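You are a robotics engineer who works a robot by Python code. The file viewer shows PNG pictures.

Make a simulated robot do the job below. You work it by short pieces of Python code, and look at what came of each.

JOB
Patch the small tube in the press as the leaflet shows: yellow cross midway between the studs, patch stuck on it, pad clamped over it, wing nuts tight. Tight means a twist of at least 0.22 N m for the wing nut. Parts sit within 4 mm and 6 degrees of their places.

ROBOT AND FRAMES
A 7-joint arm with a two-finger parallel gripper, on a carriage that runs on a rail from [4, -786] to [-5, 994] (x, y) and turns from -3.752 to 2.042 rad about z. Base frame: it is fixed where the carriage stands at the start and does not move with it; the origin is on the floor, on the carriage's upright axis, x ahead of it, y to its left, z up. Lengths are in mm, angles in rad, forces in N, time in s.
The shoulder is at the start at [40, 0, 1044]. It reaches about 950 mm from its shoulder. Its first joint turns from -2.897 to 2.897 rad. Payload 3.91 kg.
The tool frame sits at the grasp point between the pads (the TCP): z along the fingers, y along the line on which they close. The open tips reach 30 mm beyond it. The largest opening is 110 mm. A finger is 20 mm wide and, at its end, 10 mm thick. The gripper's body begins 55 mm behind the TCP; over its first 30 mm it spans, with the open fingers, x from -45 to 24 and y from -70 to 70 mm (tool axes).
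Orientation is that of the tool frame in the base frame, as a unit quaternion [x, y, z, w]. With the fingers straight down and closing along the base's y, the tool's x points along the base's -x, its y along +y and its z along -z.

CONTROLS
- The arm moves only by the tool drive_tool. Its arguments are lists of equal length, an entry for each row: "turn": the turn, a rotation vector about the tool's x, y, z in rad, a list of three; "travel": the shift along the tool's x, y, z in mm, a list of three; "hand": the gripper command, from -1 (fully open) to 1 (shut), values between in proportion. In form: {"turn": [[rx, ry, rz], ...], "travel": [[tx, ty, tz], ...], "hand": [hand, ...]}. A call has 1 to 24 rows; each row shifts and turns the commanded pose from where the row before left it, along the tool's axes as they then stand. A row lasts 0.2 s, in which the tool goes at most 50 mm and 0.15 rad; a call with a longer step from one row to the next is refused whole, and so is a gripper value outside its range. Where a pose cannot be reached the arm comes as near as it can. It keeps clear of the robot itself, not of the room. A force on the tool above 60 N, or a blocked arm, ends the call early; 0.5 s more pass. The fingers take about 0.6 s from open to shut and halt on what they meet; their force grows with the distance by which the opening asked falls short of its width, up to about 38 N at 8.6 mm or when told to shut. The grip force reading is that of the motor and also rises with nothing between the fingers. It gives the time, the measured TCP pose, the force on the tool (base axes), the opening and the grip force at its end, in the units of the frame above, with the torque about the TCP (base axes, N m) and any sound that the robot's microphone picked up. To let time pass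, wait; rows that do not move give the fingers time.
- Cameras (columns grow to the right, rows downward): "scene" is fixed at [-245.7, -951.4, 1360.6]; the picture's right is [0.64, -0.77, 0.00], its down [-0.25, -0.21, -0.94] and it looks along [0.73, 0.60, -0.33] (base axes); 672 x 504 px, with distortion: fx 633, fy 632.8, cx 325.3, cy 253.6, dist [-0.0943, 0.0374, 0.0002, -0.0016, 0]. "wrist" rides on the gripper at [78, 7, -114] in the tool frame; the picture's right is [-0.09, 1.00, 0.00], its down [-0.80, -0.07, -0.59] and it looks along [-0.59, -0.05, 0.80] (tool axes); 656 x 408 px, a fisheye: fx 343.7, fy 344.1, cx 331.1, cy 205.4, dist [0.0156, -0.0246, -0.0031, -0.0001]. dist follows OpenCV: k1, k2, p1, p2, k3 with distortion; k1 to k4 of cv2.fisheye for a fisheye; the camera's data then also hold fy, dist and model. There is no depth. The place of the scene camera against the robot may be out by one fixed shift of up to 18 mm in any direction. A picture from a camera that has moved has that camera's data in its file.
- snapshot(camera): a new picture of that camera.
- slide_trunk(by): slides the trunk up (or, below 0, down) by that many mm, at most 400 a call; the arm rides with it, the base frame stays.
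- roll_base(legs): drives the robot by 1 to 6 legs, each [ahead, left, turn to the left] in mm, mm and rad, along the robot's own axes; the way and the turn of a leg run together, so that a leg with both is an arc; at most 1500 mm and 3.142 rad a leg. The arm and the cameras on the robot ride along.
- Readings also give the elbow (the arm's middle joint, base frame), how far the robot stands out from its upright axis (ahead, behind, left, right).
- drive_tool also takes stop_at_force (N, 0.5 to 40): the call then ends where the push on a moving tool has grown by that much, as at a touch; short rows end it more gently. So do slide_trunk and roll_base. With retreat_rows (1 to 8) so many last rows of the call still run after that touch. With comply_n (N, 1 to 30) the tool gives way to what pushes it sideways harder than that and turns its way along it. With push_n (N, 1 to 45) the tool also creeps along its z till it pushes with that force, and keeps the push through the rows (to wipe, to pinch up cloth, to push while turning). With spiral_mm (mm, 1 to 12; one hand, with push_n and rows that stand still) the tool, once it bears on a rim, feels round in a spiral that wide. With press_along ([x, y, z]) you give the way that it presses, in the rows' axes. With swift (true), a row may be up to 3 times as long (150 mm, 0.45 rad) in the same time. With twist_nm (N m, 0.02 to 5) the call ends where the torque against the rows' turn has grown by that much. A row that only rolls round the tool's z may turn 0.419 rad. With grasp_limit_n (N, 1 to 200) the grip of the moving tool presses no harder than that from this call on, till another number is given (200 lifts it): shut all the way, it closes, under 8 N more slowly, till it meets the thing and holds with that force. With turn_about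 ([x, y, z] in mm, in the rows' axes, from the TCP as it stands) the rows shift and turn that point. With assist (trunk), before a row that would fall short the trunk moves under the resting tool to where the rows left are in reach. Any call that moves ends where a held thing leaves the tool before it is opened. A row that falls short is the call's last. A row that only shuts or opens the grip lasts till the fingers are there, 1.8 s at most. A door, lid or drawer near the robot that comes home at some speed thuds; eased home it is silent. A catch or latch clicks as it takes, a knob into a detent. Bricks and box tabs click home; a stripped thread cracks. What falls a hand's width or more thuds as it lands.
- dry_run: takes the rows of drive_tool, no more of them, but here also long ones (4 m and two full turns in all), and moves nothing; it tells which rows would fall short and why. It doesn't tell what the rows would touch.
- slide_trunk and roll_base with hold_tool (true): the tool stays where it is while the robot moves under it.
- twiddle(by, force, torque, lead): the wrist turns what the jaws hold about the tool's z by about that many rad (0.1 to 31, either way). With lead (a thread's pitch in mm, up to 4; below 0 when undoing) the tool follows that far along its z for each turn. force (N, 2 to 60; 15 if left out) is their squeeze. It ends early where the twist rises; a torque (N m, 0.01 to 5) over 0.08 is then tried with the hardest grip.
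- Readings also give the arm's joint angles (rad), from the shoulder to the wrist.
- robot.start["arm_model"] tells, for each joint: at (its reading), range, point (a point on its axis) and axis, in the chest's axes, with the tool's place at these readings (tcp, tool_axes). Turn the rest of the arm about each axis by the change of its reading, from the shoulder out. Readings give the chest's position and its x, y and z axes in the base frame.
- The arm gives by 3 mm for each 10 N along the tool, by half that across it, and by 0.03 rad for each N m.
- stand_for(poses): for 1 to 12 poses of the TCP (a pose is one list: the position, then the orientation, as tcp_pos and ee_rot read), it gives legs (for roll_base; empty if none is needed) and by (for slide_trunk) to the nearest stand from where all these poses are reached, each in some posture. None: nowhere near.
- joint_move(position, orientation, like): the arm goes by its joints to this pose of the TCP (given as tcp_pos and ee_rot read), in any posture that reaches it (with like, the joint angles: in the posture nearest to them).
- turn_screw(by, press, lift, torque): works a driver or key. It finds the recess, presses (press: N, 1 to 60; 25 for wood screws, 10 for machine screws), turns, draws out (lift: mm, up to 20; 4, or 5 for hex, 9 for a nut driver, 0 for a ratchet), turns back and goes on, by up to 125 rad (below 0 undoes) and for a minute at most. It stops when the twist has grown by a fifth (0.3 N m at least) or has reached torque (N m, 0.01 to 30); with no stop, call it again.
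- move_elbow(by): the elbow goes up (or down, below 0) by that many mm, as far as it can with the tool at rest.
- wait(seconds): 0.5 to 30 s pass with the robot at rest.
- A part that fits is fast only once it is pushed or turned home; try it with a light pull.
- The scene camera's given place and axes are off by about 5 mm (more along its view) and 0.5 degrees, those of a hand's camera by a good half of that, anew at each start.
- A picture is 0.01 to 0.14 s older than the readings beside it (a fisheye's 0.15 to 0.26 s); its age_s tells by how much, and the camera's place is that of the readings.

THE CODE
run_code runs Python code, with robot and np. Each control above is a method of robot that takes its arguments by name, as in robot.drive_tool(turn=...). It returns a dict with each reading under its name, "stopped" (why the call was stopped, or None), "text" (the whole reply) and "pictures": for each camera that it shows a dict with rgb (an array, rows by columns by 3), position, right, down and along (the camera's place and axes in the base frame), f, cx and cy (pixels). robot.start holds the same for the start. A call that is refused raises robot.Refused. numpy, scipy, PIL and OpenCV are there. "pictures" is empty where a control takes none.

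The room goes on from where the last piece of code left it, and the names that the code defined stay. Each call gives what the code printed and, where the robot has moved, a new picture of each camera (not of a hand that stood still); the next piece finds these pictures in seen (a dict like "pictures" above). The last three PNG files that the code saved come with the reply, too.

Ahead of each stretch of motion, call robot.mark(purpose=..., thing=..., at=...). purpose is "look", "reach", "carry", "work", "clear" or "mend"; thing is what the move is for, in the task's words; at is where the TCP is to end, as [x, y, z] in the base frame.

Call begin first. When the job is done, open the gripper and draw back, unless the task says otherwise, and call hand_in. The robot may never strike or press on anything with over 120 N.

Request:
begin()

```text
The code runs in /workdir/runs/start0.
t: 0.0
tcp_pos: [47.0, -425.0, 1201.1]
ee_rot: [0.0, 1.0, -0.001, 0.0]
wrist_force: [0.3, 0.0, 0.6]
wrist_torque: [-0.05, 0.0, 0.01]
opening: 109.8
gripper_force: 0.0
joint angles: [1.6, 0.068, 0.051, 1.648, -0.003, 1.426, -1.55]
elbow: [40.6, -62.4, 1420.9]
trunk travel left (down, up): [-489.0, 101.0]
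robot x, y, heading: [-2.4, 3.8, -0.001]
stands out: [209.0, 209.0, 1204.0, 997.0]
chest position: [0.4, -0.3, 1043.8]
chest axes: [[1.0, 0.0, 0.0], [0.0, 1.0, 0.0], [0.0, 0.0, 1.0]]
at 0 s; pictures: scene, wrist
```

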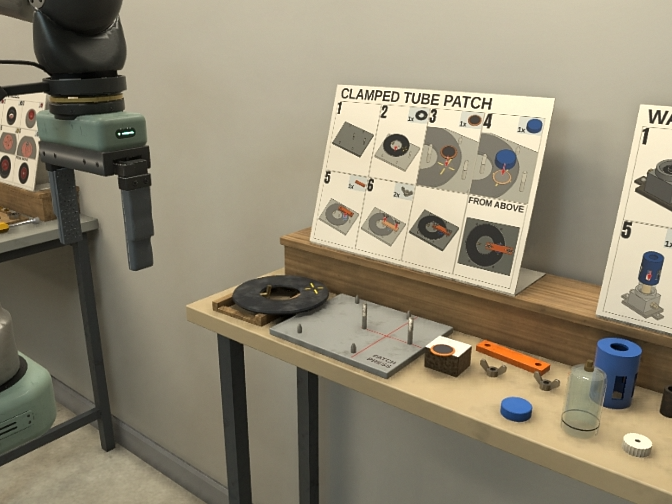

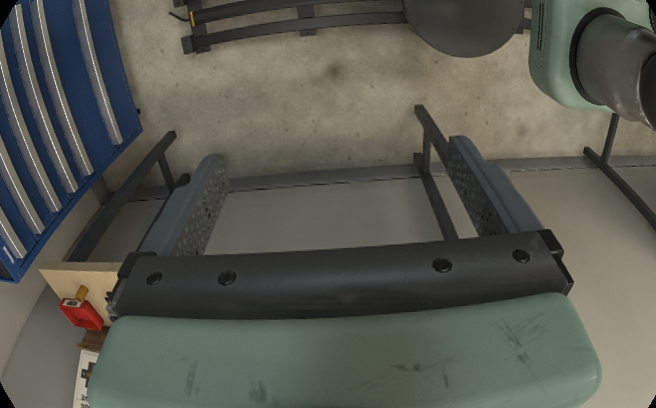

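```python
from PIL import Image
import cv2, json
s=robot.start
print({k:v for k,v in s.items() if k not in('pictures','text')})
for k,p in s['pictures'].items(): print(k,{a:b for a,b in p.items() if a!='rgb'})
im=s['pictures']['scene']['rgb']
def crop(im,x0,y0,x1,y1,k,name):
    Image.fromarray(im[y0:y1,x0:x1]).resize(((x1-x0)*k,(y1-y0)*k),Image.LANCZOS).save(name)
crop(im,300,75,570,305,5,'a.png')
crop(im,180,260,600,450,4,'b.png')
```

```text
{'stopped': None, 't': 0.0, 'tcp_pos': [47.0, -425.0, 1201.1], 'ee_rot': [0.0, 1.0, -0.001, 0.0], 'wrist_force': [0.3, 0.0, 0.6], 'wrist_torque': [-0.05, 0.0, 0.01], 'opening': 109.8, 'gripper_force': 0.0, 'joint angles': [1.6, 0.068, 0.051, 1.648, -0.003, 1.426, -1.55], 'elbow': [40.6, -62.4, 1420.9], 'trunk travel left (down, up)': [-489.0, 101.0], 'robot x, y, heading': [-2.4, 3.8, -0.001], 'stands out': [209.0, 209.0, 1204.0, 997.0], 'chest position': [0.4, -0.3, 1043.8], 'chest axes': [[1.0, 0.0, 0.0], [0.0, 1.0, 0.0], [0.0, 0.0, 1.0]], 'arm_model': {'at': [1.60064, 0.06894, 0.05096, 1.64689, -0.00367, 1.42593, -1.5495], 'range': [[-2.86234, 2.86234], [-1.46608, 2.05949], [-2.56563, 2.56563], [0.03491, 2.56563], [-2.86234, 2.86234], [-2.00713, 2.00713], [-3.00197, 3.00197]], 'point': [[40.0, 0.0, -160.0], [40.0, 0.0, 0.0], [39.8, -7.8, 113.7], [40.0, -63.9, 376.5], [42.4, -183.3, 397.3], [47.6, -425.5, 361.9], [47.6, -425.5, 291.9]], 'axis': [[0.0, 0.0, -1.0], [0.9996, -0.0298, 0.0], [-0.0021, -0.0689, 0.9976], [0.9998, 0.0209, 0.0035], [0.0212, -0.9893, -0.1445], [0.9998, 0.0215, -0.0001], [-0.0001, 0.0001, -1.0]], 'slides': [False, False, False, False, False, False, False], 'tcp': [47.6, -425.5, 156.9], 'tool_axes': [[-1.0, -0.0001, 0.0001], [-0.0001, 1.0, 0.0001], [-0.0001, 0.0001, -1.0]]}}
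scene {'position': array([-245.7, -951.4, 1360.6]), 'right': array([ 0.6364, -0.7714,  0.    ]), 'down': array([-0.2533, -0.2089, -0.9446]), 'along': array([ 0.7286,  0.6011, -0.3283]), 'f': 633.0, 'cx': 325.3, 'cy': 253.6, 'fy': 632.8, 'dist': array([-0.0943,  0.0374,  0.0002, -0.0016,  0.    ]), 'model': 'radial', 'age_s': 0.048}
wrist {'position': array([ -30.4, -418.3, 1314.5]), 'right': array([8.89e-02, 9.96e-01, 9.00e-04]), 'down': array([ 0.801 , -0.072 ,  0.5942]), 'along': array([ 0.5919, -0.0521, -0.8042]), 'f': 343.7, 'cx': 331.1, 'cy': 205.4, 'fy': 344.1, 'dist': array([ 0.0156, -0.0246, -0.0031, -0.0001]), 'model': 'fisheye', 'age_s': 0.182}
at 0 s; pictures: a.png, b.png
```

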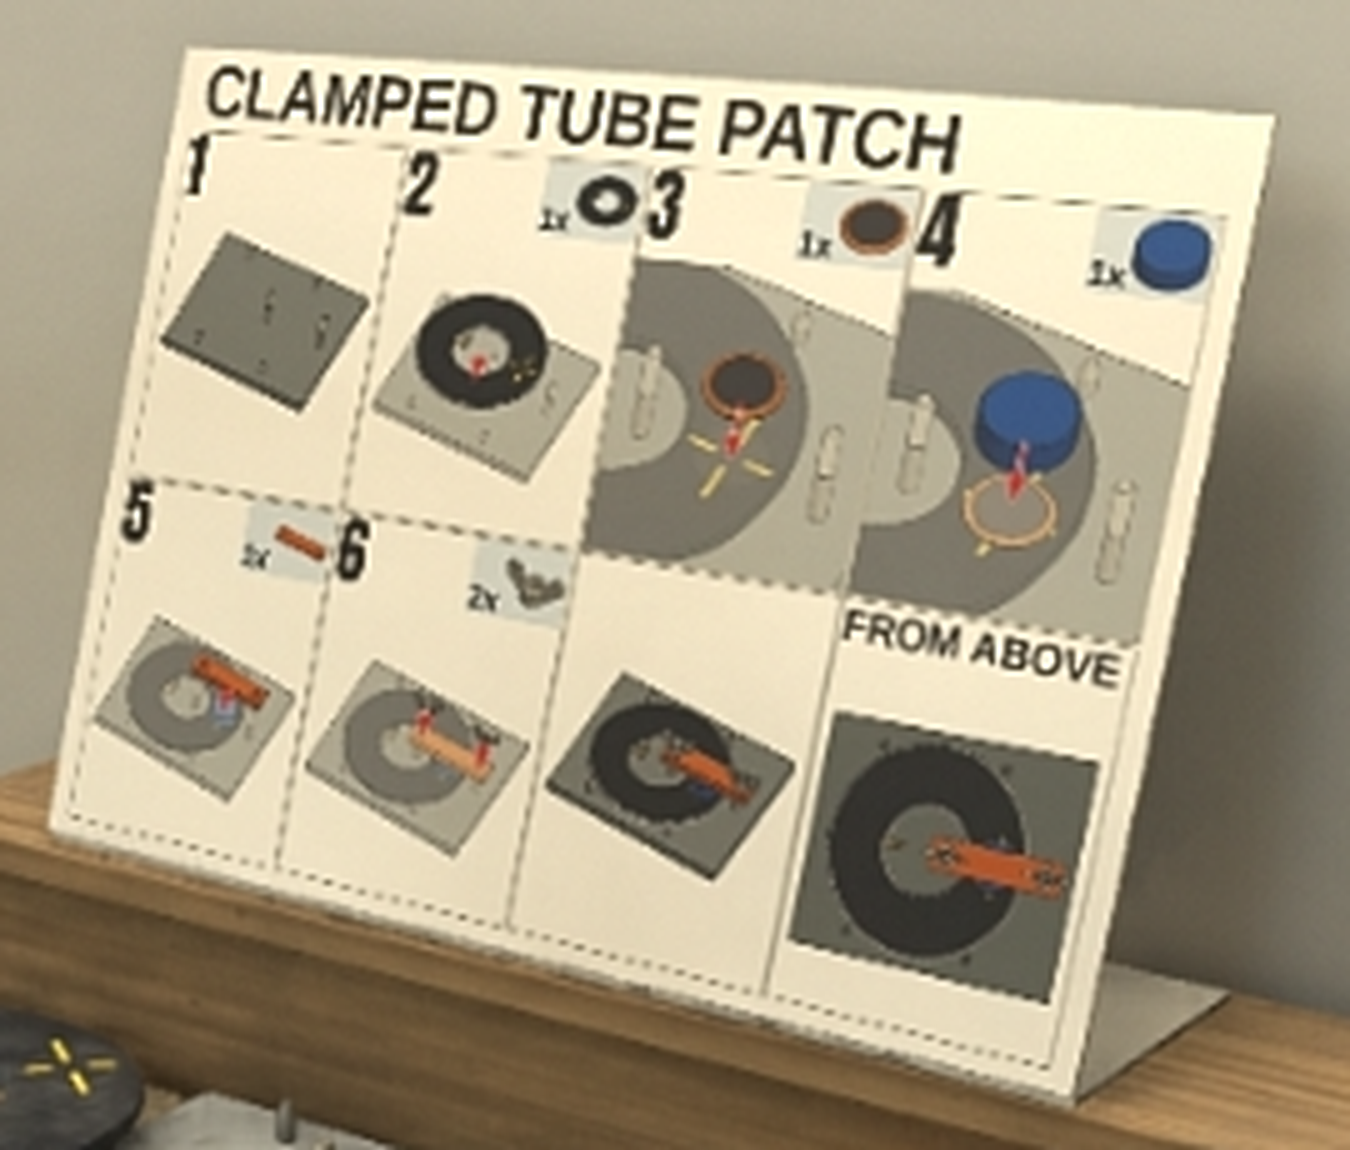

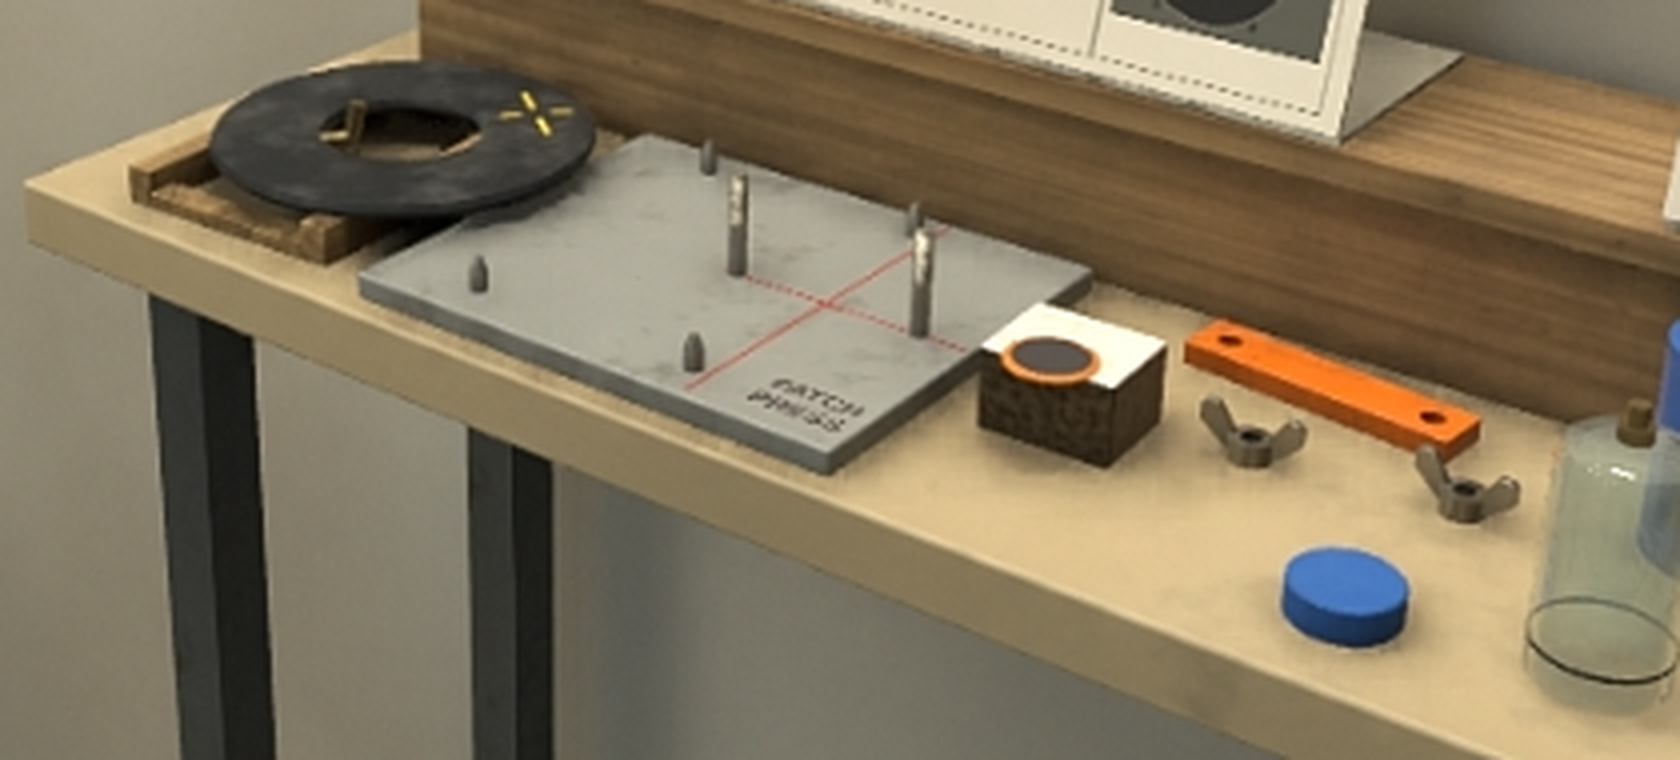

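```python
from scipy.spatial.transform import Rotation as R
from scipy.optimize import least_squares
np.set_printoptions(precision=2,suppress=True,linewidth=150)
def K(p): return np.array([[p['f'],0,p['cx']],[0,p['fy'],p['cy']],[0,0,1.]])
def axes(p):
    M=np.array([p['right'],p['down'],p['along']],float).T
    u,_,vt=np.linalg.svd(M); return u@vt
def ray(p,uv):
    uv=np.array(uv,float).reshape(-1,1,2)
    if p['model']=='fisheye': n=cv2.fisheye.undistortPoints(uv,K(p),np.array(p['dist'],float))
    else: n=cv2.undistortPoints(uv,K(p),np.array(p['dist'],float))
    n=n.reshape(-1,2); d=np.c_[n,np.ones(len(n))]@axes(p).T
    return d/np.linalg.norm(d,axis=1,keepdims=True)
def onz(p,uv,z):
    d=ray(p,uv); o=np.array(p['position'],float)
    return np.squeeze(o+d*((z-o[2])/d[:,2:3]))
def proj(p,X):
    X=np.array(X,float).reshape(-1,3); c=(X-np.array(p['position']))@axes(p)
    if p['model']=='fisheye': uv,_=cv2.fisheye.projectPoints(c.reshape(-1,1,3),np.zeros(3),np.zeros(3),K(p),np.array(p['dist'],float))
    else: uv,_=cv2.projectPoints(c.reshape(-1,1,3),np.zeros(3),np.zeros(3),K(p),np.array(p['dist'],float))
    return np.squeeze(uv.reshape(-1,2))
def tri(obs):
    A=np.zeros((3,3));b=np.zeros(3);L=[]
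    for p,uv in obs:
        d=ray(p,uv)[0];o=np.array(p['position'],float);P=np.eye(3)-np.outer(d,d);A+=P;b+=P@o;L.append((P,o))
    X=np.linalg.solve(A,b); return X,[round(float(np.linalg.norm(P@(X-o))),2) for P,o in L]
def snap(cam,n=6):
    ims=[]
    for i in range(n):
        r=robot.snapshot(camera=cam); p=r['pictures'][cam]; ims.append(p['rgb'].astype(float))
    p=dict(p); p['rgb']=np.clip(np.mean(ims,0)+.5,0,255).astype(np.uint8); return p
from PIL import ImageDraw
def gcrop(p,x0,y0,x1,y1,k,name,pts=None,step=10,gamma=1.0):
    im=p['rgb'] if isinstance(p,dict) else p
    a=im[y0:y1,x0:x1]
    if gamma!=1: a=(255*(a/255.)**gamma).astype(np.uint8)
    I=Image.fromarray(a).resize((a.shape[1]*k,a.shape[0]*k),Image.BICUBIC); d=ImageDraw.Draw(I)
    for x in range((x0//step+1)*step,x1,step):
        X=(x-x0+.5)*k; d.line([X,0,X,8],fill=(0,255,255)); d.text((X-8,10),str(x),fill=(0,255,255))
    for y in range((y0//step+1)*step,y1,step):
        Y=(y-y0+.5)*k; d.line([0,Y,8,Y],fill=(0,255,255)); d.text((10,Y-5),str(y),fill=(0,255,255))
    if pts is not None:
        for u,v in np.array(pts).reshape(-1,2):
            X=(u-x0+.5)*k;Y=(v-y0+.5)*k; d.ellipse([X-1.5,Y-1.5,X+1.5,Y+1.5],fill=(255,0,255))
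    I.save(name)
S0=snap('scene',8); W0=snap('wrist',4)
print(onz(W0,[(419,107),(172,133),(427,170),(176,188)],0))
for z in (800,850,900,950):
    print(z,onz(S0,[(186,306),(386,336),(281,292),(442,349),(516,403)],z))
gcrop(S0,220,265,470,390,6,'a.png'); gcrop(S0,410,320,610,440,7,'b.png'); gcrop(W0,0,0,656,408,2,'c.png',step=50)
```

```text
[[  471.7   -101.19     0.  ]
 [  476.11 -1171.66     0.  ]
 [  777.24   -52.02     0.  ]
 [  763.56 -1250.99     0.  ]]
800 [[ 535.49   87.75  800.  ]
 [ 693.63 -331.24  800.  ]
 [ 726.31  -17.56  800.  ]
 [ 715.24 -444.57  800.  ]
 [ 626.36 -632.81  800.  ]]
850 [[ 465.81   -4.93  850.  ]
 [ 609.85 -386.55  850.  ]
 [ 639.62 -100.85  850.  ]
 [ 629.53 -489.77  850.  ]
 [ 548.58 -661.22  850.  ]]
900 [[ 396.14  -97.61  900.  ]
 [ 526.08 -441.86  900.  ]
 [ 552.92 -184.14  900.  ]
 [ 543.82 -534.98  900.  ]
 [ 470.8  -689.64  900.  ]]
950 [[ 326.46 -190.3   950.  ]
 [ 442.3  -497.17  950.  ]
 [ 466.23 -267.43  950.  ]
 [ 458.12 -580.18  950.  ]
 [ 393.02 -718.05  950.  ]]
at 0 s; pictures: a.png, b.png, c.png
```

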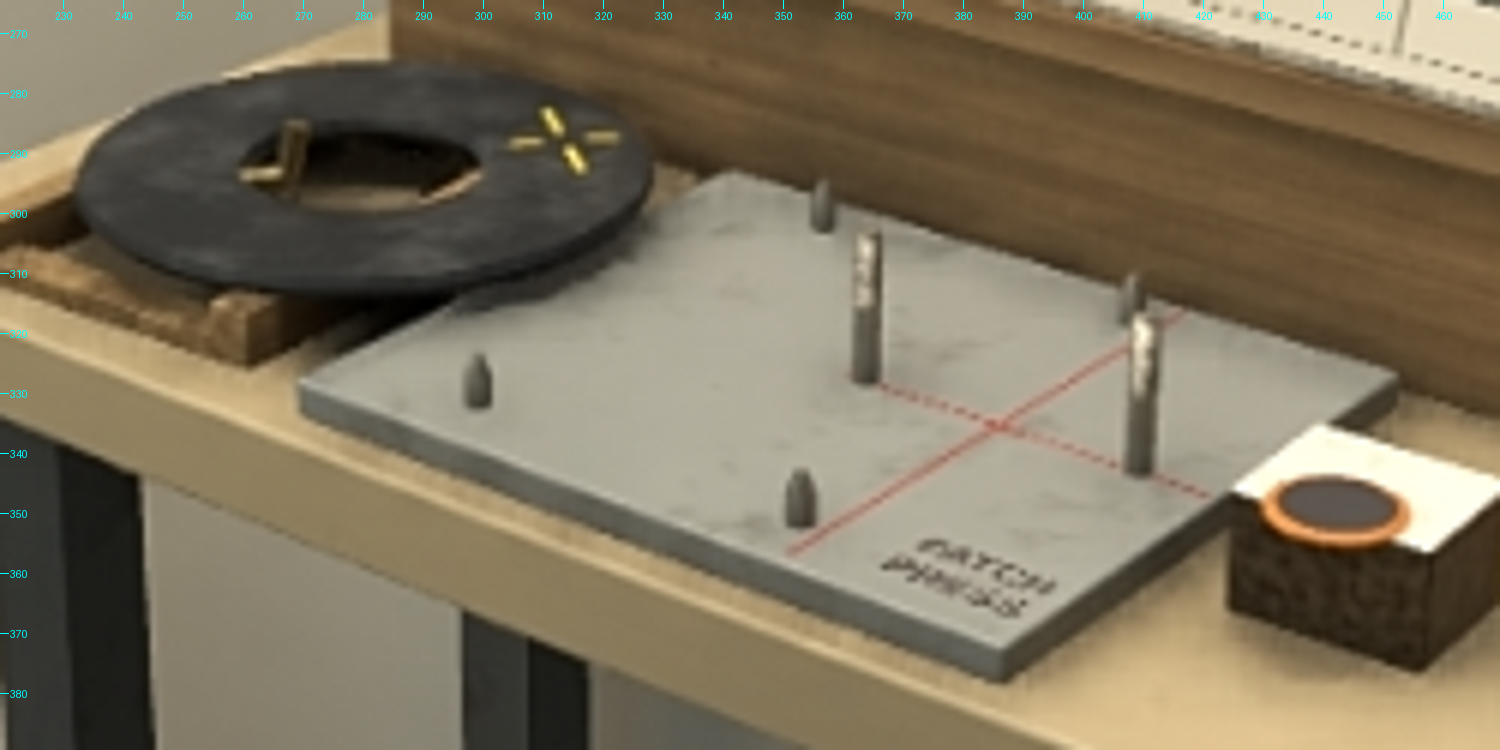

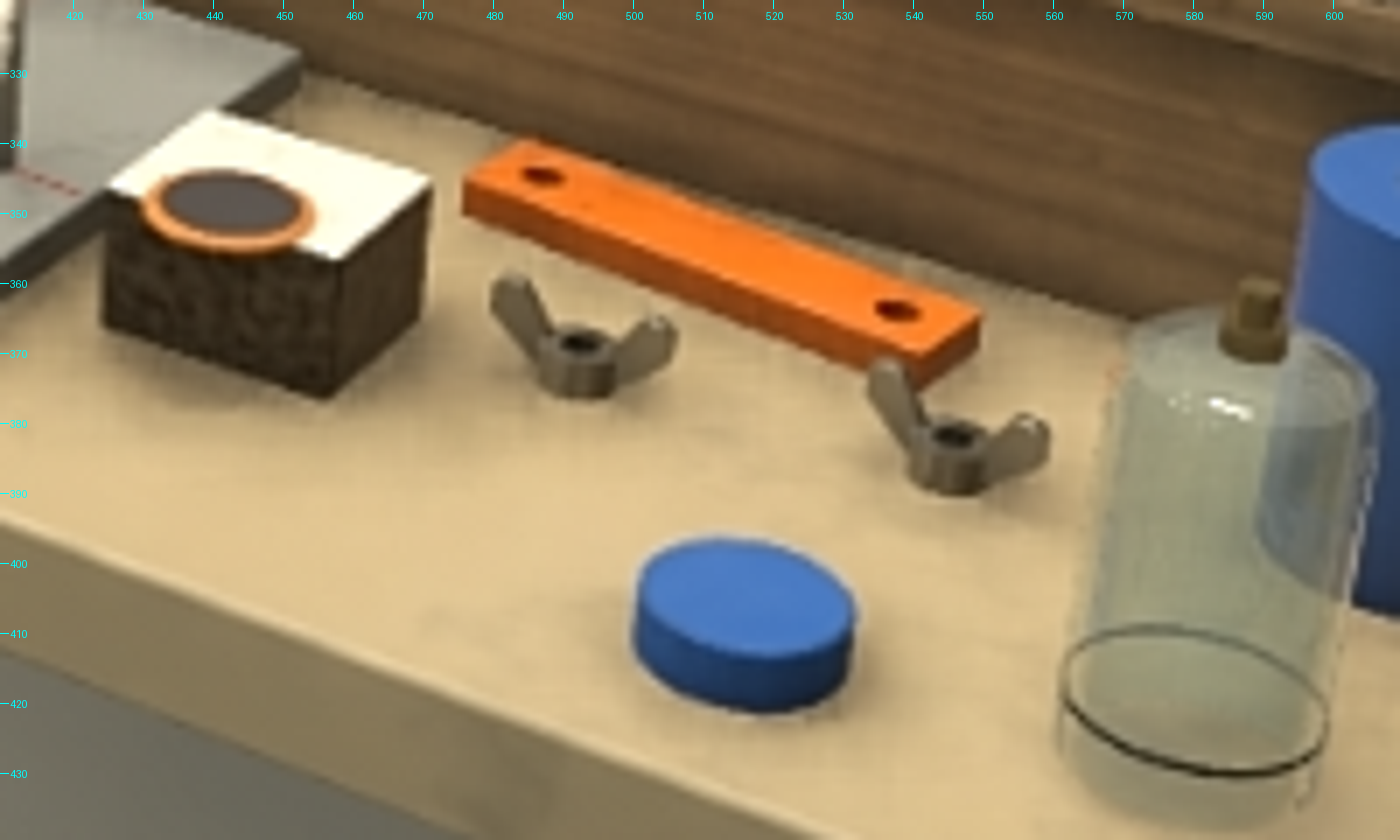

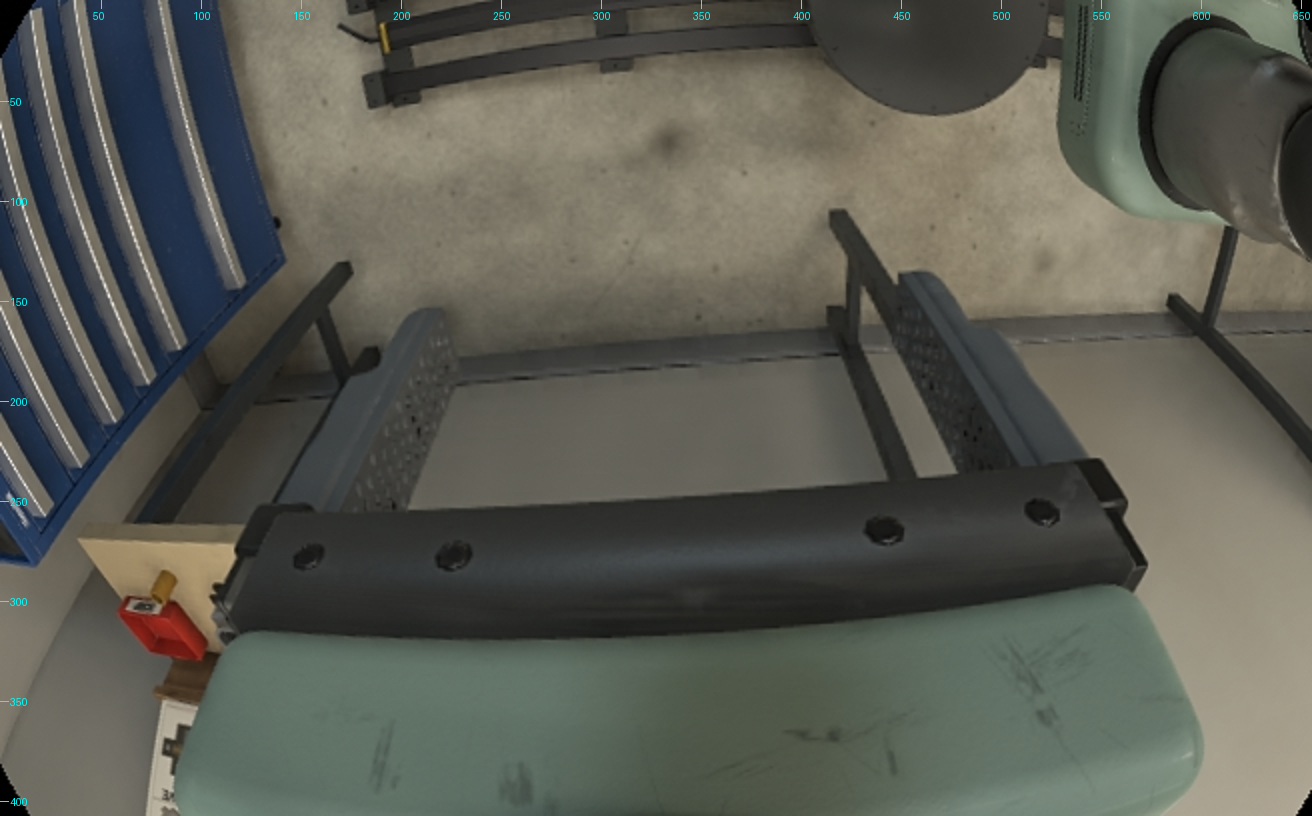

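```python
# bench front edge: seen in wrist (top front edge) and scene
for z in (840,850,860,870,880,890):
    print(z,onz(W0,[(42,270),(100,271)],z)[:,:2].ravel(),onz(S0,[(186.5,305.5),(410,392.5),(528,439)],z)[:,:2].ravel())
zt=865
for n,uv,h in [('tube',(280.5,293),28),('cross',(313.5,287.5),30),('stud1',(364,327.5),10),('stud2',(409.5,343),10),('pin1',(299,331),10),('pin2',(353,351),10),('pin3',(356.5,302),10),('pin4',(408,317.5),10),('patch',(442,349),33),('pad',(516,404.5),14),('h1',(487,344.5),8),('h2',(537.5,364),8),('n1',(492,368.5),10),('n2',(545.5,381.5),10),('shelfbase',(500,341),0),('shelfbase2',(570,364),0),('bottle',(580,428),0)]:
    print(n,onz(S0,uv,zt+h))
def onx(p,uv,x):
    d=ray(p,uv); o=np.array(p['position'],float); return np.squeeze(o+d*((x-o[0])/d[:,0:1]))
print(onx(S0,[(280,238),(310,241),(515,295),(337,84),(555,98)],700))
print(onx(S0,[(337,84),(555,98)],770))
```

```text
840 [  474.15 -1297.4    468.53 -1036.96] [ 482.     14.81  489.59 -514.18  488.82 -706.47]
850 [  463.52 -1278.87   458.02 -1023.92] [ 468.03   -3.75  475.46 -522.58  474.71 -711.18]
860 [  452.88 -1260.34   447.5  -1010.89] [ 454.05  -22.31  461.34 -530.98  460.6  -715.88]
870 [  442.25 -1241.82   436.99  -997.85] [ 440.07  -40.86  447.22 -539.38  446.5  -720.59]
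880 [  431.62 -1223.29   426.47  -984.81] [ 426.09  -59.42  433.09 -547.78  432.39 -725.29]
890 [  420.98 -1204.76   415.96  -971.77] [ 412.11  -77.98  418.97 -556.18  418.28 -730.  ]
tube [ 560.84 -175.15  893.  ]
cross [ 618.33 -208.88  895.  ]
stud1 [ 570.96 -365.56  875.  ]
stud2 [ 571.25 -459.34  875.  ]
pin1 [ 488.31 -286.88  875.  ]
pin2 [ 489.25 -403.37  875.  ]
pin3 [ 652.03 -288.31  875.  ]
pin4 [ 654.98 -402.96  875.  ]
patch [ 547.25 -533.17  898.  ]
pad [ 499.87 -679.29  879.  ]
h1 [ 651.55 -561.53  873.  ]
h2 [ 640.39 -654.49  873.  ]
n1 [ 578.75 -605.37  875.  ]
n2 [ 592.71 -686.07  875.  ]
shelfbase [ 692.36 -566.92  865.  ]
shelfbase2 [ 687.75 -691.33  865.  ]
bottle [ 520.68 -764.33  865.  ]
[[ 700.    -43.89  942.13]
 [ 700.   -129.94  953.1 ]
 [ 700.   -581.54  952.13]
 [ 700.   -199.6  1274.8 ]
 [ 700.   -612.75 1276.29]]
[[ 770.   -143.95 1268.45]
 [ 770.   -587.68 1270.05]]
at 0 s; pictures: none, as the robot has not moved
```

```python
from scipy.spatial.transform import Slerp
from scipy.interpolate import CubicSpline, PchipInterpolator
R0=R.from_quat([0,1,0,0])
def yawR(deg): return R.from_euler('z',deg,degrees=True)*R0
state={'r':robot.start,'hand':-1.0}
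def cur():
    r=state['r']; return np.array(r['tcp_pos'],float),R.from_quat(r['ee_rot'])
def hval(mm): return float(np.clip(1-2*mm/110.,-1,1))
def yaw_of(Rm):
    return float(np.degrees((Rm*R0.inv()).as_euler('zyx')[0]))
def show(r):
    state['r']=r
    Rm=R.from_quat(r['ee_rot'])
    print('t',r['t'],'pos',r['tcp_pos'],'yaw %.2f'%yaw_of(Rm),'z',np.round(Rm.as_matrix()[:,2],4).tolist(),'F',r['wrist_force'],'T',r['wrist_torque'],'open',r['opening'],'gf',r['gripper_force'],'stop',r['stopped'])
    ex={k:v for k,v in r.items() if k not in robot.start}
    if ex: print('  ',ex)
def rows_from(poses,p0,Rq):
    tr=[];tu=[]
    for p,Rn in poses:
        tr.append(Rq.inv().apply(p-p0).tolist()); tu.append((Rq.inv()*Rn).as_rotvec().tolist()); p0,Rq=p,Rn
    return tu,tr
def plan(wps,vmax=42,wmax=0.135,blend=30,hand=None,hspan=(0,0.8),acc=14,start=None):
    """wps: list of (pos,Rot). Polyline with rounded corners, eased speed."""
    p0,Rq=start if start else cur()
    P=[p0]+[np.array(w[0],float) for w in wps]; Rs=[Rq]+[w[1] for w in wps]
    seg=[max(np.linalg.norm(P[i+1]-P[i]),(Rs[i].inv()*Rs[i+1]).magnitude()*vmax/wmax,1e-3) for i in range(len(P)-1)]
    S=np.r_[0,np.cumsum(seg)]; L=S[-1]; sl=Slerp(S,R.concatenate(Rs)); P=np.array(P)
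    lin=lambda s: np.array([np.interp(s,S,P[:,k]) for k in range(3)])
    def pos(s):
        for i in range(1,len(S)-1):
            b=min(blend,seg[i-1]*.5,seg[i]*.5)
            if abs(s-S[i])<b:
                t=(s-S[i]+b)/(2*b); return (1-t)**2*lin(S[i]-b)+2*t*(1-t)*P[i]+t*t*lin(S[i]+b)
        return lin(s)
    n=1
    while True:
        v=np.array([min(vmax,acc*(i+.7),acc*.8*(n-i-.5)) for i in range(n)])
        if v.sum()>=L: break
        n+=1
    ss=np.minimum(np.cumsum(v)*L/v.sum(),L)
    poses=[(pos(s),sl(s)) for s in ss]
    tu,tr=rows_from(poses,p0,Rq)
    h0=state['hand']; h1=h0 if hand is None else hand
    hs=[float(h0+(h1-h0)*np.clip((s/L-hspan[0])/(hspan[1]-hspan[0]),0,1)) for s in ss]
    return dict(turn=tu,travel=tr,hand=hs)
def run(rows,**kw):
    n=len(rows['hand'])
    for i in range(0,n,24):
        r=robot.drive_tool(**{k:v[i:i+24] for k,v in rows.items()},**kw)
        state['hand']=rows['hand'][i:i+24][-1]; show(r)
        if r['stopped']: break
    return r
def go(wps,kw={},**k): return run(plan(wps,**k),**kw)
q=R0.as_quat().tolist()
print(robot.stand_for(poses=[[560,-175,930]+q,[600,-120,930]+q,[650,-610,900]+q,[595,-690,900]+q,[570,-410,1100]+q])['text'])
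robot.mark(purpose='reach',thing='small tube',at=[49,-835,1201])
r=robot.roll_base(legs=[[0,-410,0]]); show(r); print(r['text'])
rows=plan([([330,-720,1170],R0),([560,-540,1090],R0)],blend=120)
print(len(rows['hand'])); print(robot.dry_run(**rows)['text'])
```

```text
legs: [[2.3, -444.9, 0.0]]
by: 0.0
t 2.7 pos [50.1, -833.9, 1201.5] yaw 0.00 z [0.0, -0.002, -1.0] F [-0.4, 0.1, 0.6] T [-0.02, 0.01, 0.03] open 109.8 gf 0.1 stop None
t: 2.7
tcp_pos: [50.1, -833.9, 1201.5]
ee_rot: [0.0, 1.0, -0.001, 0.0]
wrist_force: [-0.4, 0.1, 0.6]
wrist_torque: [-0.02, 0.01, 0.03]
opening: 109.8
gripper_force: 0.1
joint angles: [1.6, 0.07, 0.051, 1.648, -0.003, 1.426, -1.55]
elbow: [41.5, -470.2, 1423.2]
trunk travel left (down, up): [-489.0, 101.0]
robot x, y, heading: [-1.7, -410.5, 0.003]
stands out: [209.0, 209.0, 1613.0, 588.0]
chest position: [2.2, -408.7, 1044.4]
chest axes: [[1.0, 0.0, 0.0], [0.0, 1.0, 0.0001], [0.0, -0.0001, 1.0]]
18
every row is in reach
at 3 s; pictures: scene, wrist
```

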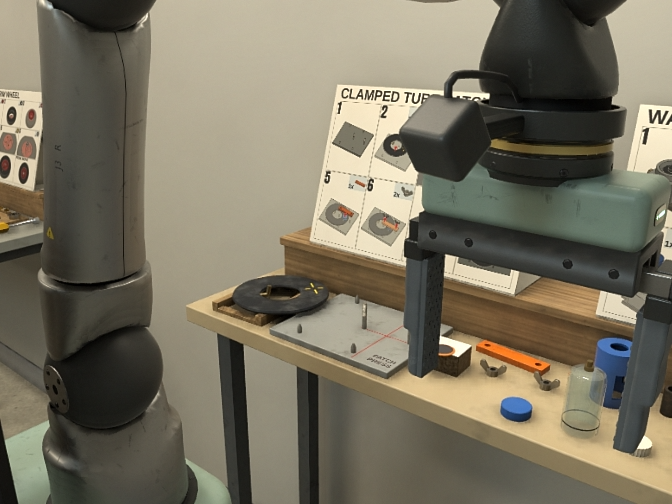

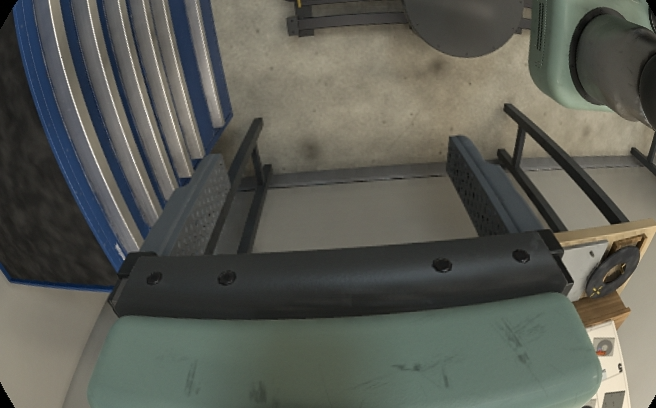

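```python
S1=snap('scene',4); W1=snap('wrist',4); P1=cur()
robot.mark(purpose='reach',thing='small tube',at=[575,-520,1040])
r=go([([330,-720,1150],R0),([575,-520,1040],R0)],blend=120)
print(r['joint angles'])
S2=snap('scene',4); W2=snap('wrist',6); P2=cur()
gcrop(W2,0,0,656,300,3,'a.png',step=20)
```

```text
t 6.8 pos [572.0, -520.2, 1040.4] yaw 0.00 z [0.0, -0.002, -1.0] F [0.1, 0.3, 0.3] T [0.0, 0.01, -0.02] open 109.8 gf 0.0 stop None
   {"joints allow a turn about the tool's z of": [3.316, -3.491]}
[0.595, 0.508, 0.545, 1.567, -0.281, 1.147, 0.01]
at 7 s; pictures: scene, wrist, a.png
```

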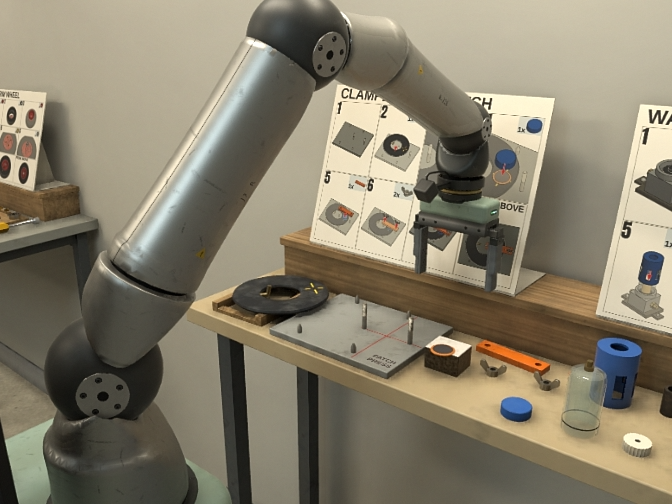

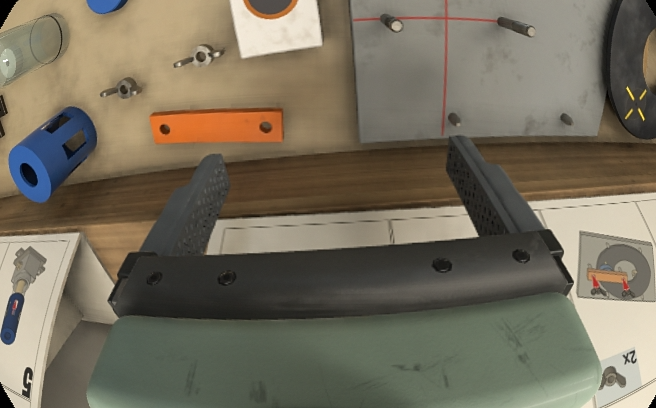

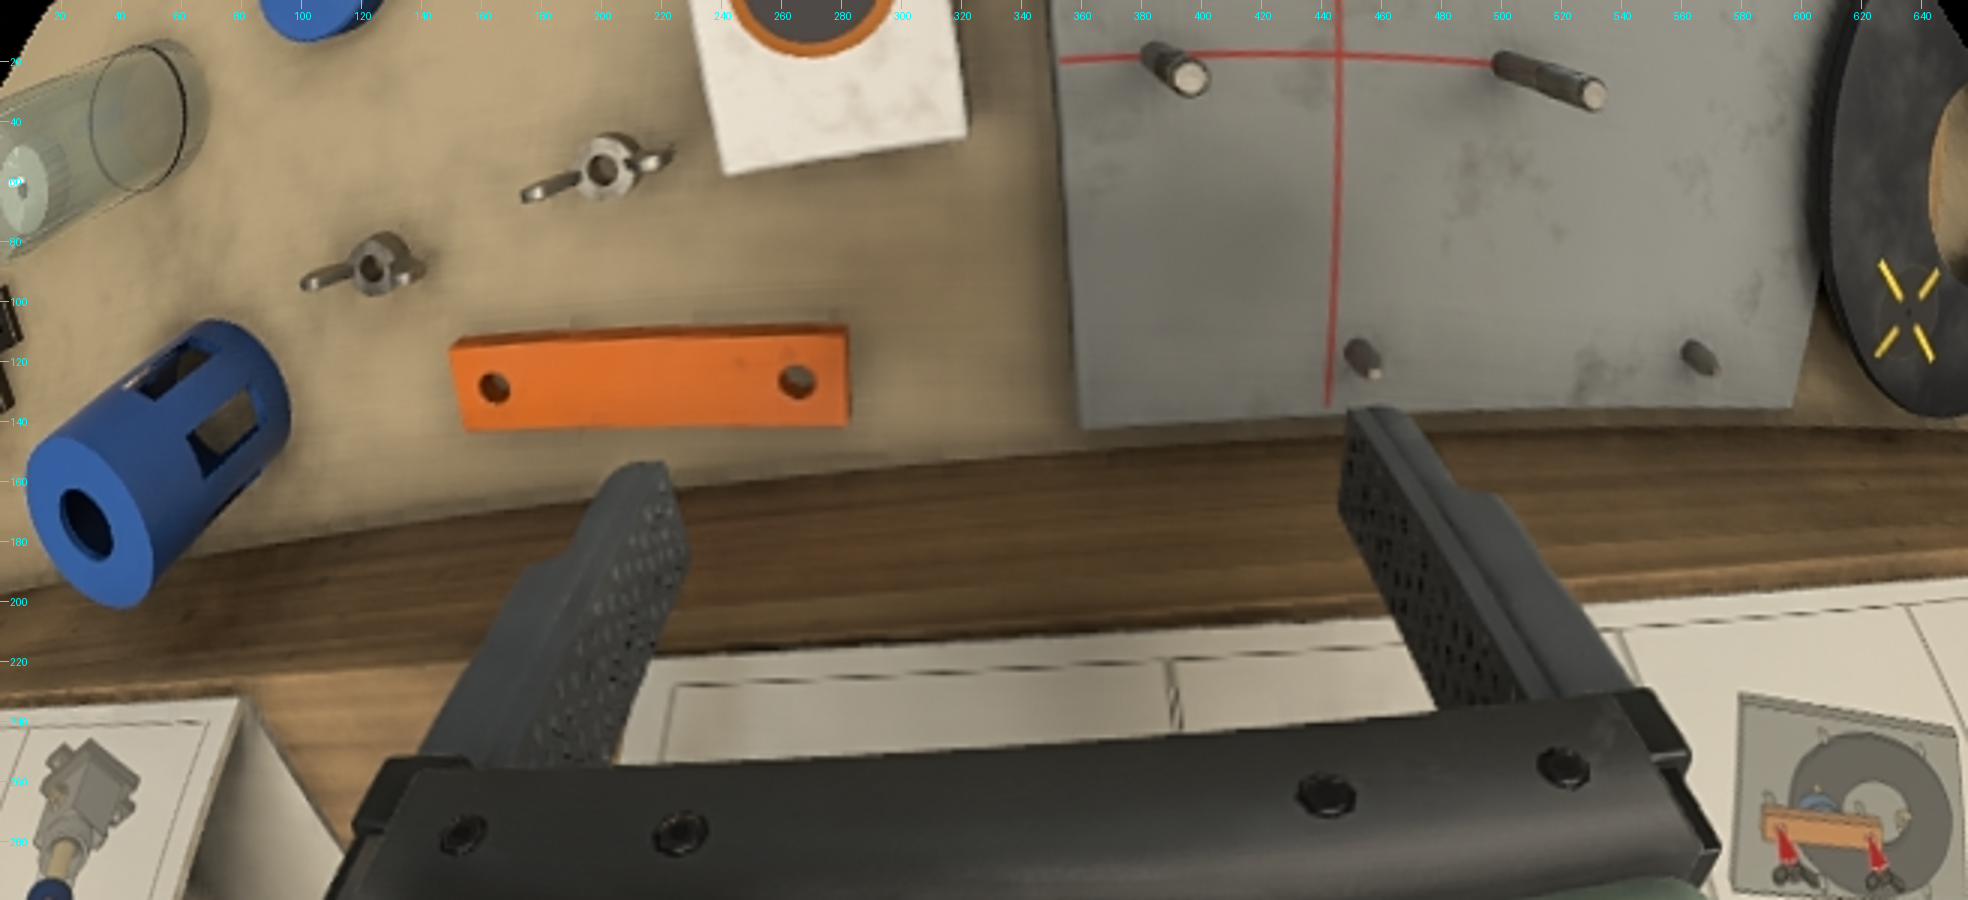

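```python
pairs={'redX':((386,335.7),(445.3,17.3)),'s1top':((364.3,303.3),(530.5,30.5)),'s2top':((410.3,317),(396,25)),'h1':((487,344.5),(265,126.5)),'h2':((537.5,364),(164.3,128.7)),'n1':((492,368.5),(200,56.5)),'n2':((545.7,381.7),(123.3,89)),'cross':((313.5,287.8),(635,103)),'pcBR':((452.5,326.8),(360,142)),'pcBL':((341.5,293),(597,135)),'blkBL':((440,335.3),(321.5,44)),'blkBR':((471,345.3),(241,58))}
for k,(a,b) in pairs.items(): print(k,*tri([(S0,a),(W2,b)]))
p,Rm=P2
tips=np.array([p+Rm.apply([x,y,30]) for y in(-55,55) for x in(-10,10)])
print(proj(W2,tips)); print(proj(S2,tips))
gcrop(S2,390,170,530,310,8,'a.png',pts=proj(S2,tips))
p,Rm=P1
tips1=np.array([p+Rm.apply([x,y,30]) for y in(-55,55) for x in(-10,10)])
gcrop(S1,380,200,672,480,4,'b.png',pts=proj(S1,tips1))
gcrop(W2,130,110,550,270,4,'c.png',pts=proj(W2,tips),gamma=.7)
```

```text
redX [ 520.15 -438.09  903.9 ] [6.62, 6.62]
s1top [ 518.92 -395.27  950.88] [6.64, 6.64]
s2top [ 520.83 -481.52  948.35] [6.2, 6.2]
h1 [ 600.66 -578.79  897.19] [4.98, 4.98]
h2 [ 589.13 -668.41  897.74] [4.03, 4.03]
n1 [ 533.77 -619.69  898.2 ] [4.68, 4.68]
n2 [ 545.36 -697.79  898.39] [4.43, 4.43]
cross [ 568.59 -246.96  924.88] [5.76, 5.76]
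pcBR [ 621.94 -503.6   898.24] [6.15, 6.15]
pcBL [ 611.21 -276.86  909.04] [7.05, 7.05]
blkBL [ 534.55 -526.98  924.35] [6.93, 6.93]
blkBR [ 536.82 -580.88  922.71] [5.23, 5.23]
[[222.86 187.95]
 [212.78 153.87]
 [438.84 171.65]
 [441.91 135.34]]
[[482.79 281.88]
 [476.72 285.77]
 [420.1  265.91]
 [413.45 269.31]]
at 7 s; pictures: a.png, b.png, c.png
```

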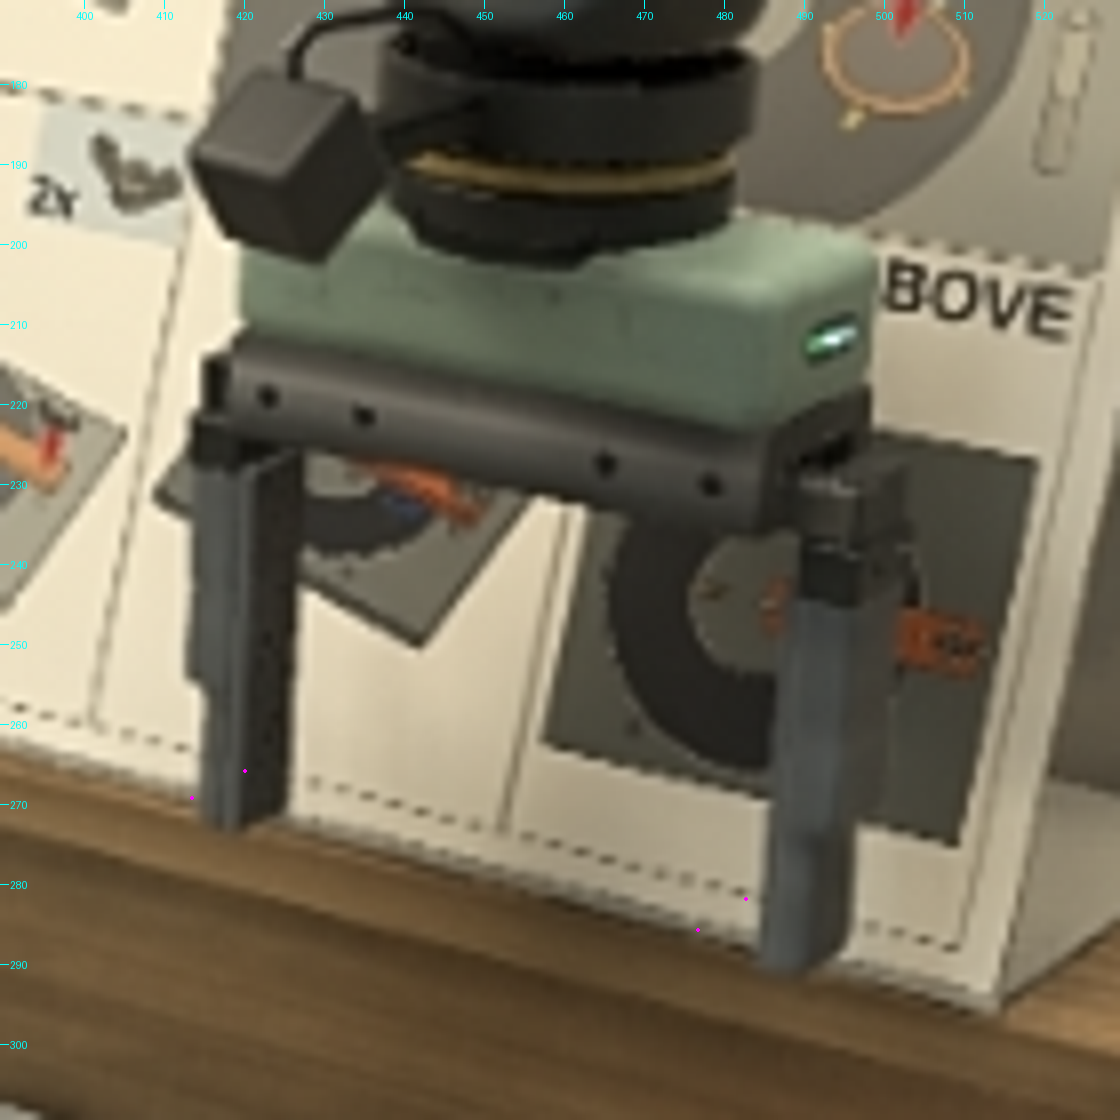

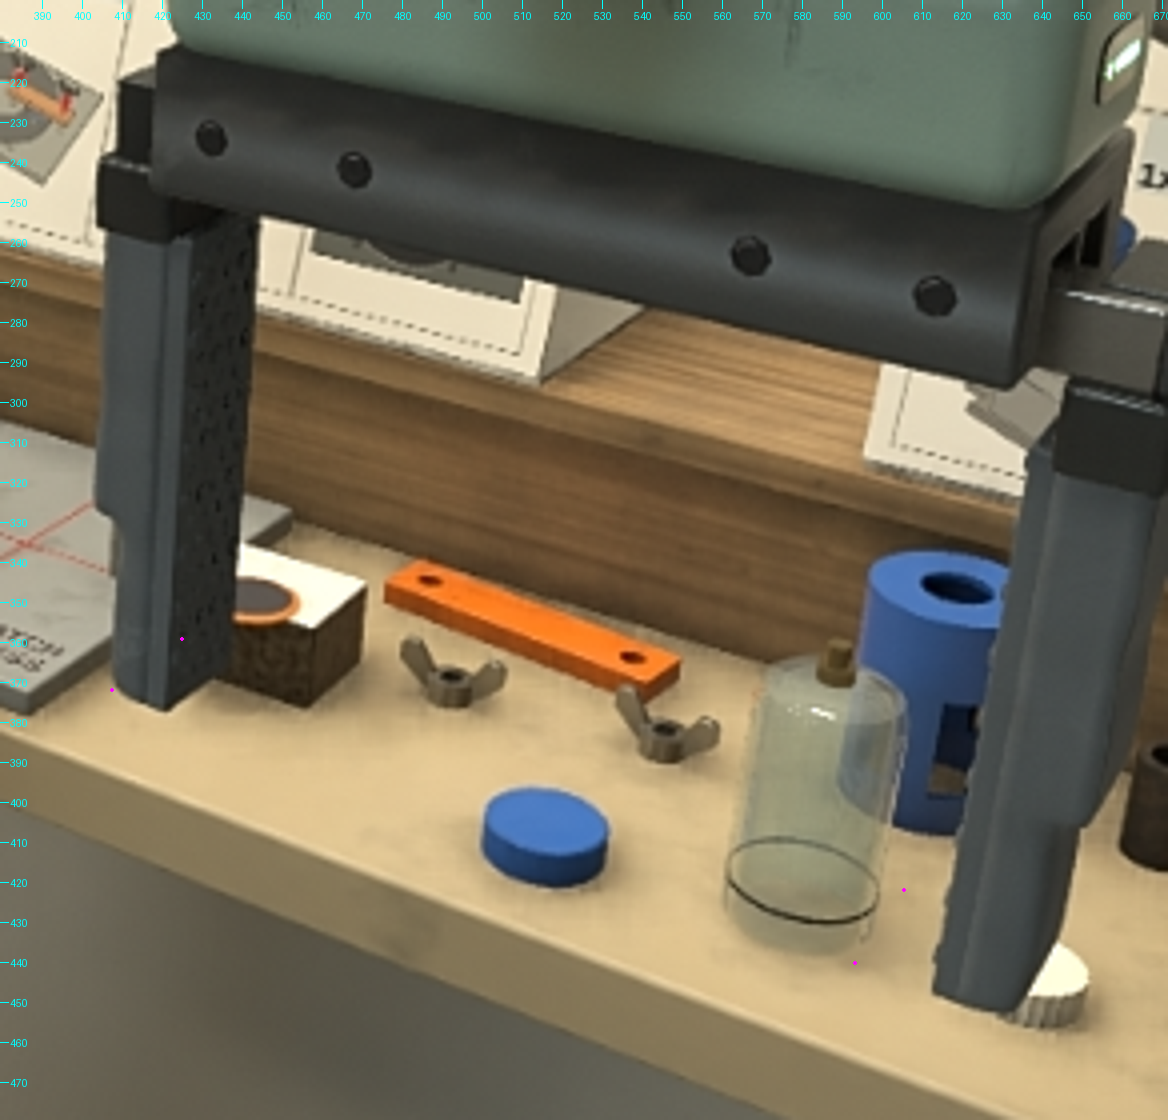

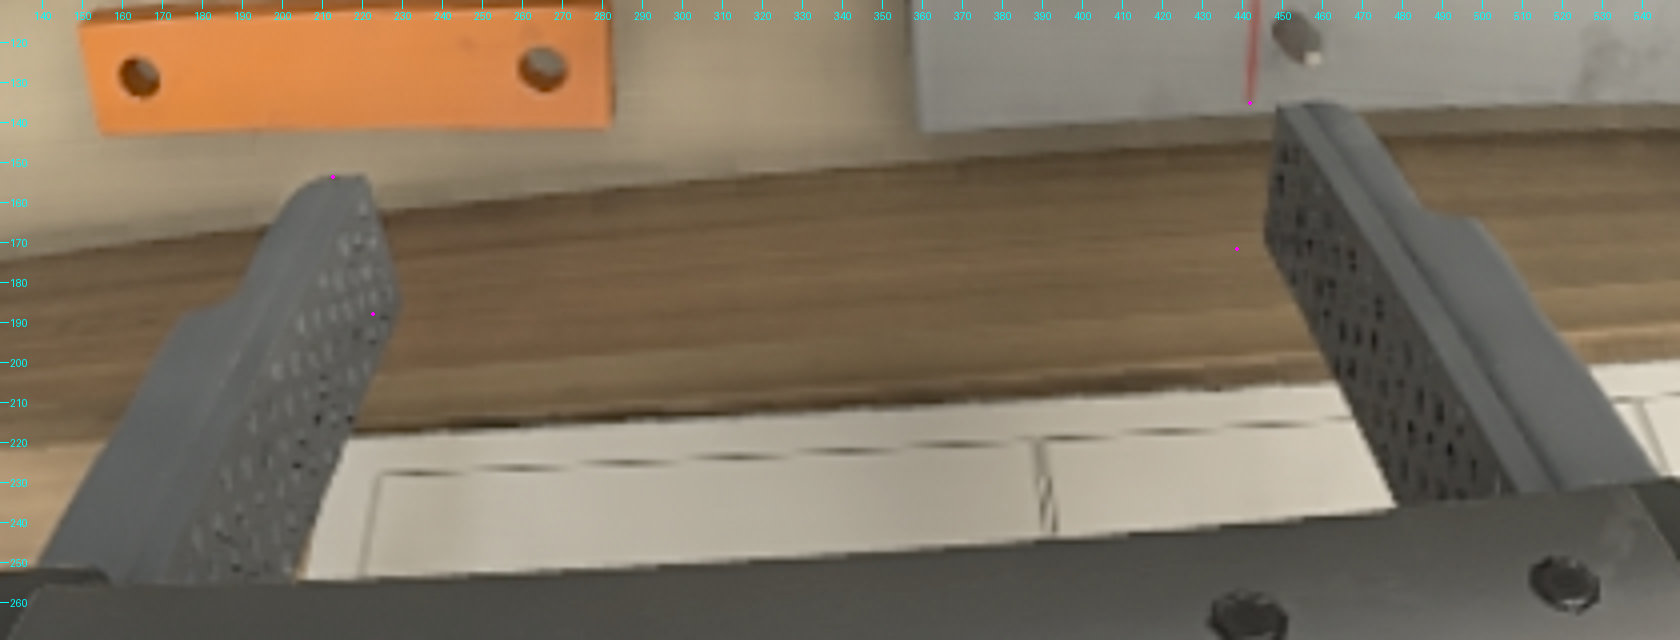

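```python
robot.mark(purpose='reach',thing='small tube',at=[485,-330,1030])
r=go([([485,-330,1030],yawR(-15))],hand=hval(90))
print(r['joint angles'])
S3=snap('scene',4); W3=snap('wrist',6); P3=cur()
gcrop(W3,0,0,656,300,3,'a.png',step=20)
```

```text
t 9.0 pos [488.6, -330.1, 1031.0] yaw -14.82 z [0.002, -0.0003, -1.0] F [0.3, 0.1, -0.7] T [0.0, 0.02, 0.01] open 90.2 gf 0.1 stop None
   {"joints allow a turn about the tool's z of": [2.618, -4.363]}
[0.335, 0.298, 0.604, 1.901, -0.199, 1.004, 0.614]
at 9 s; pictures: scene, wrist, a.png
```

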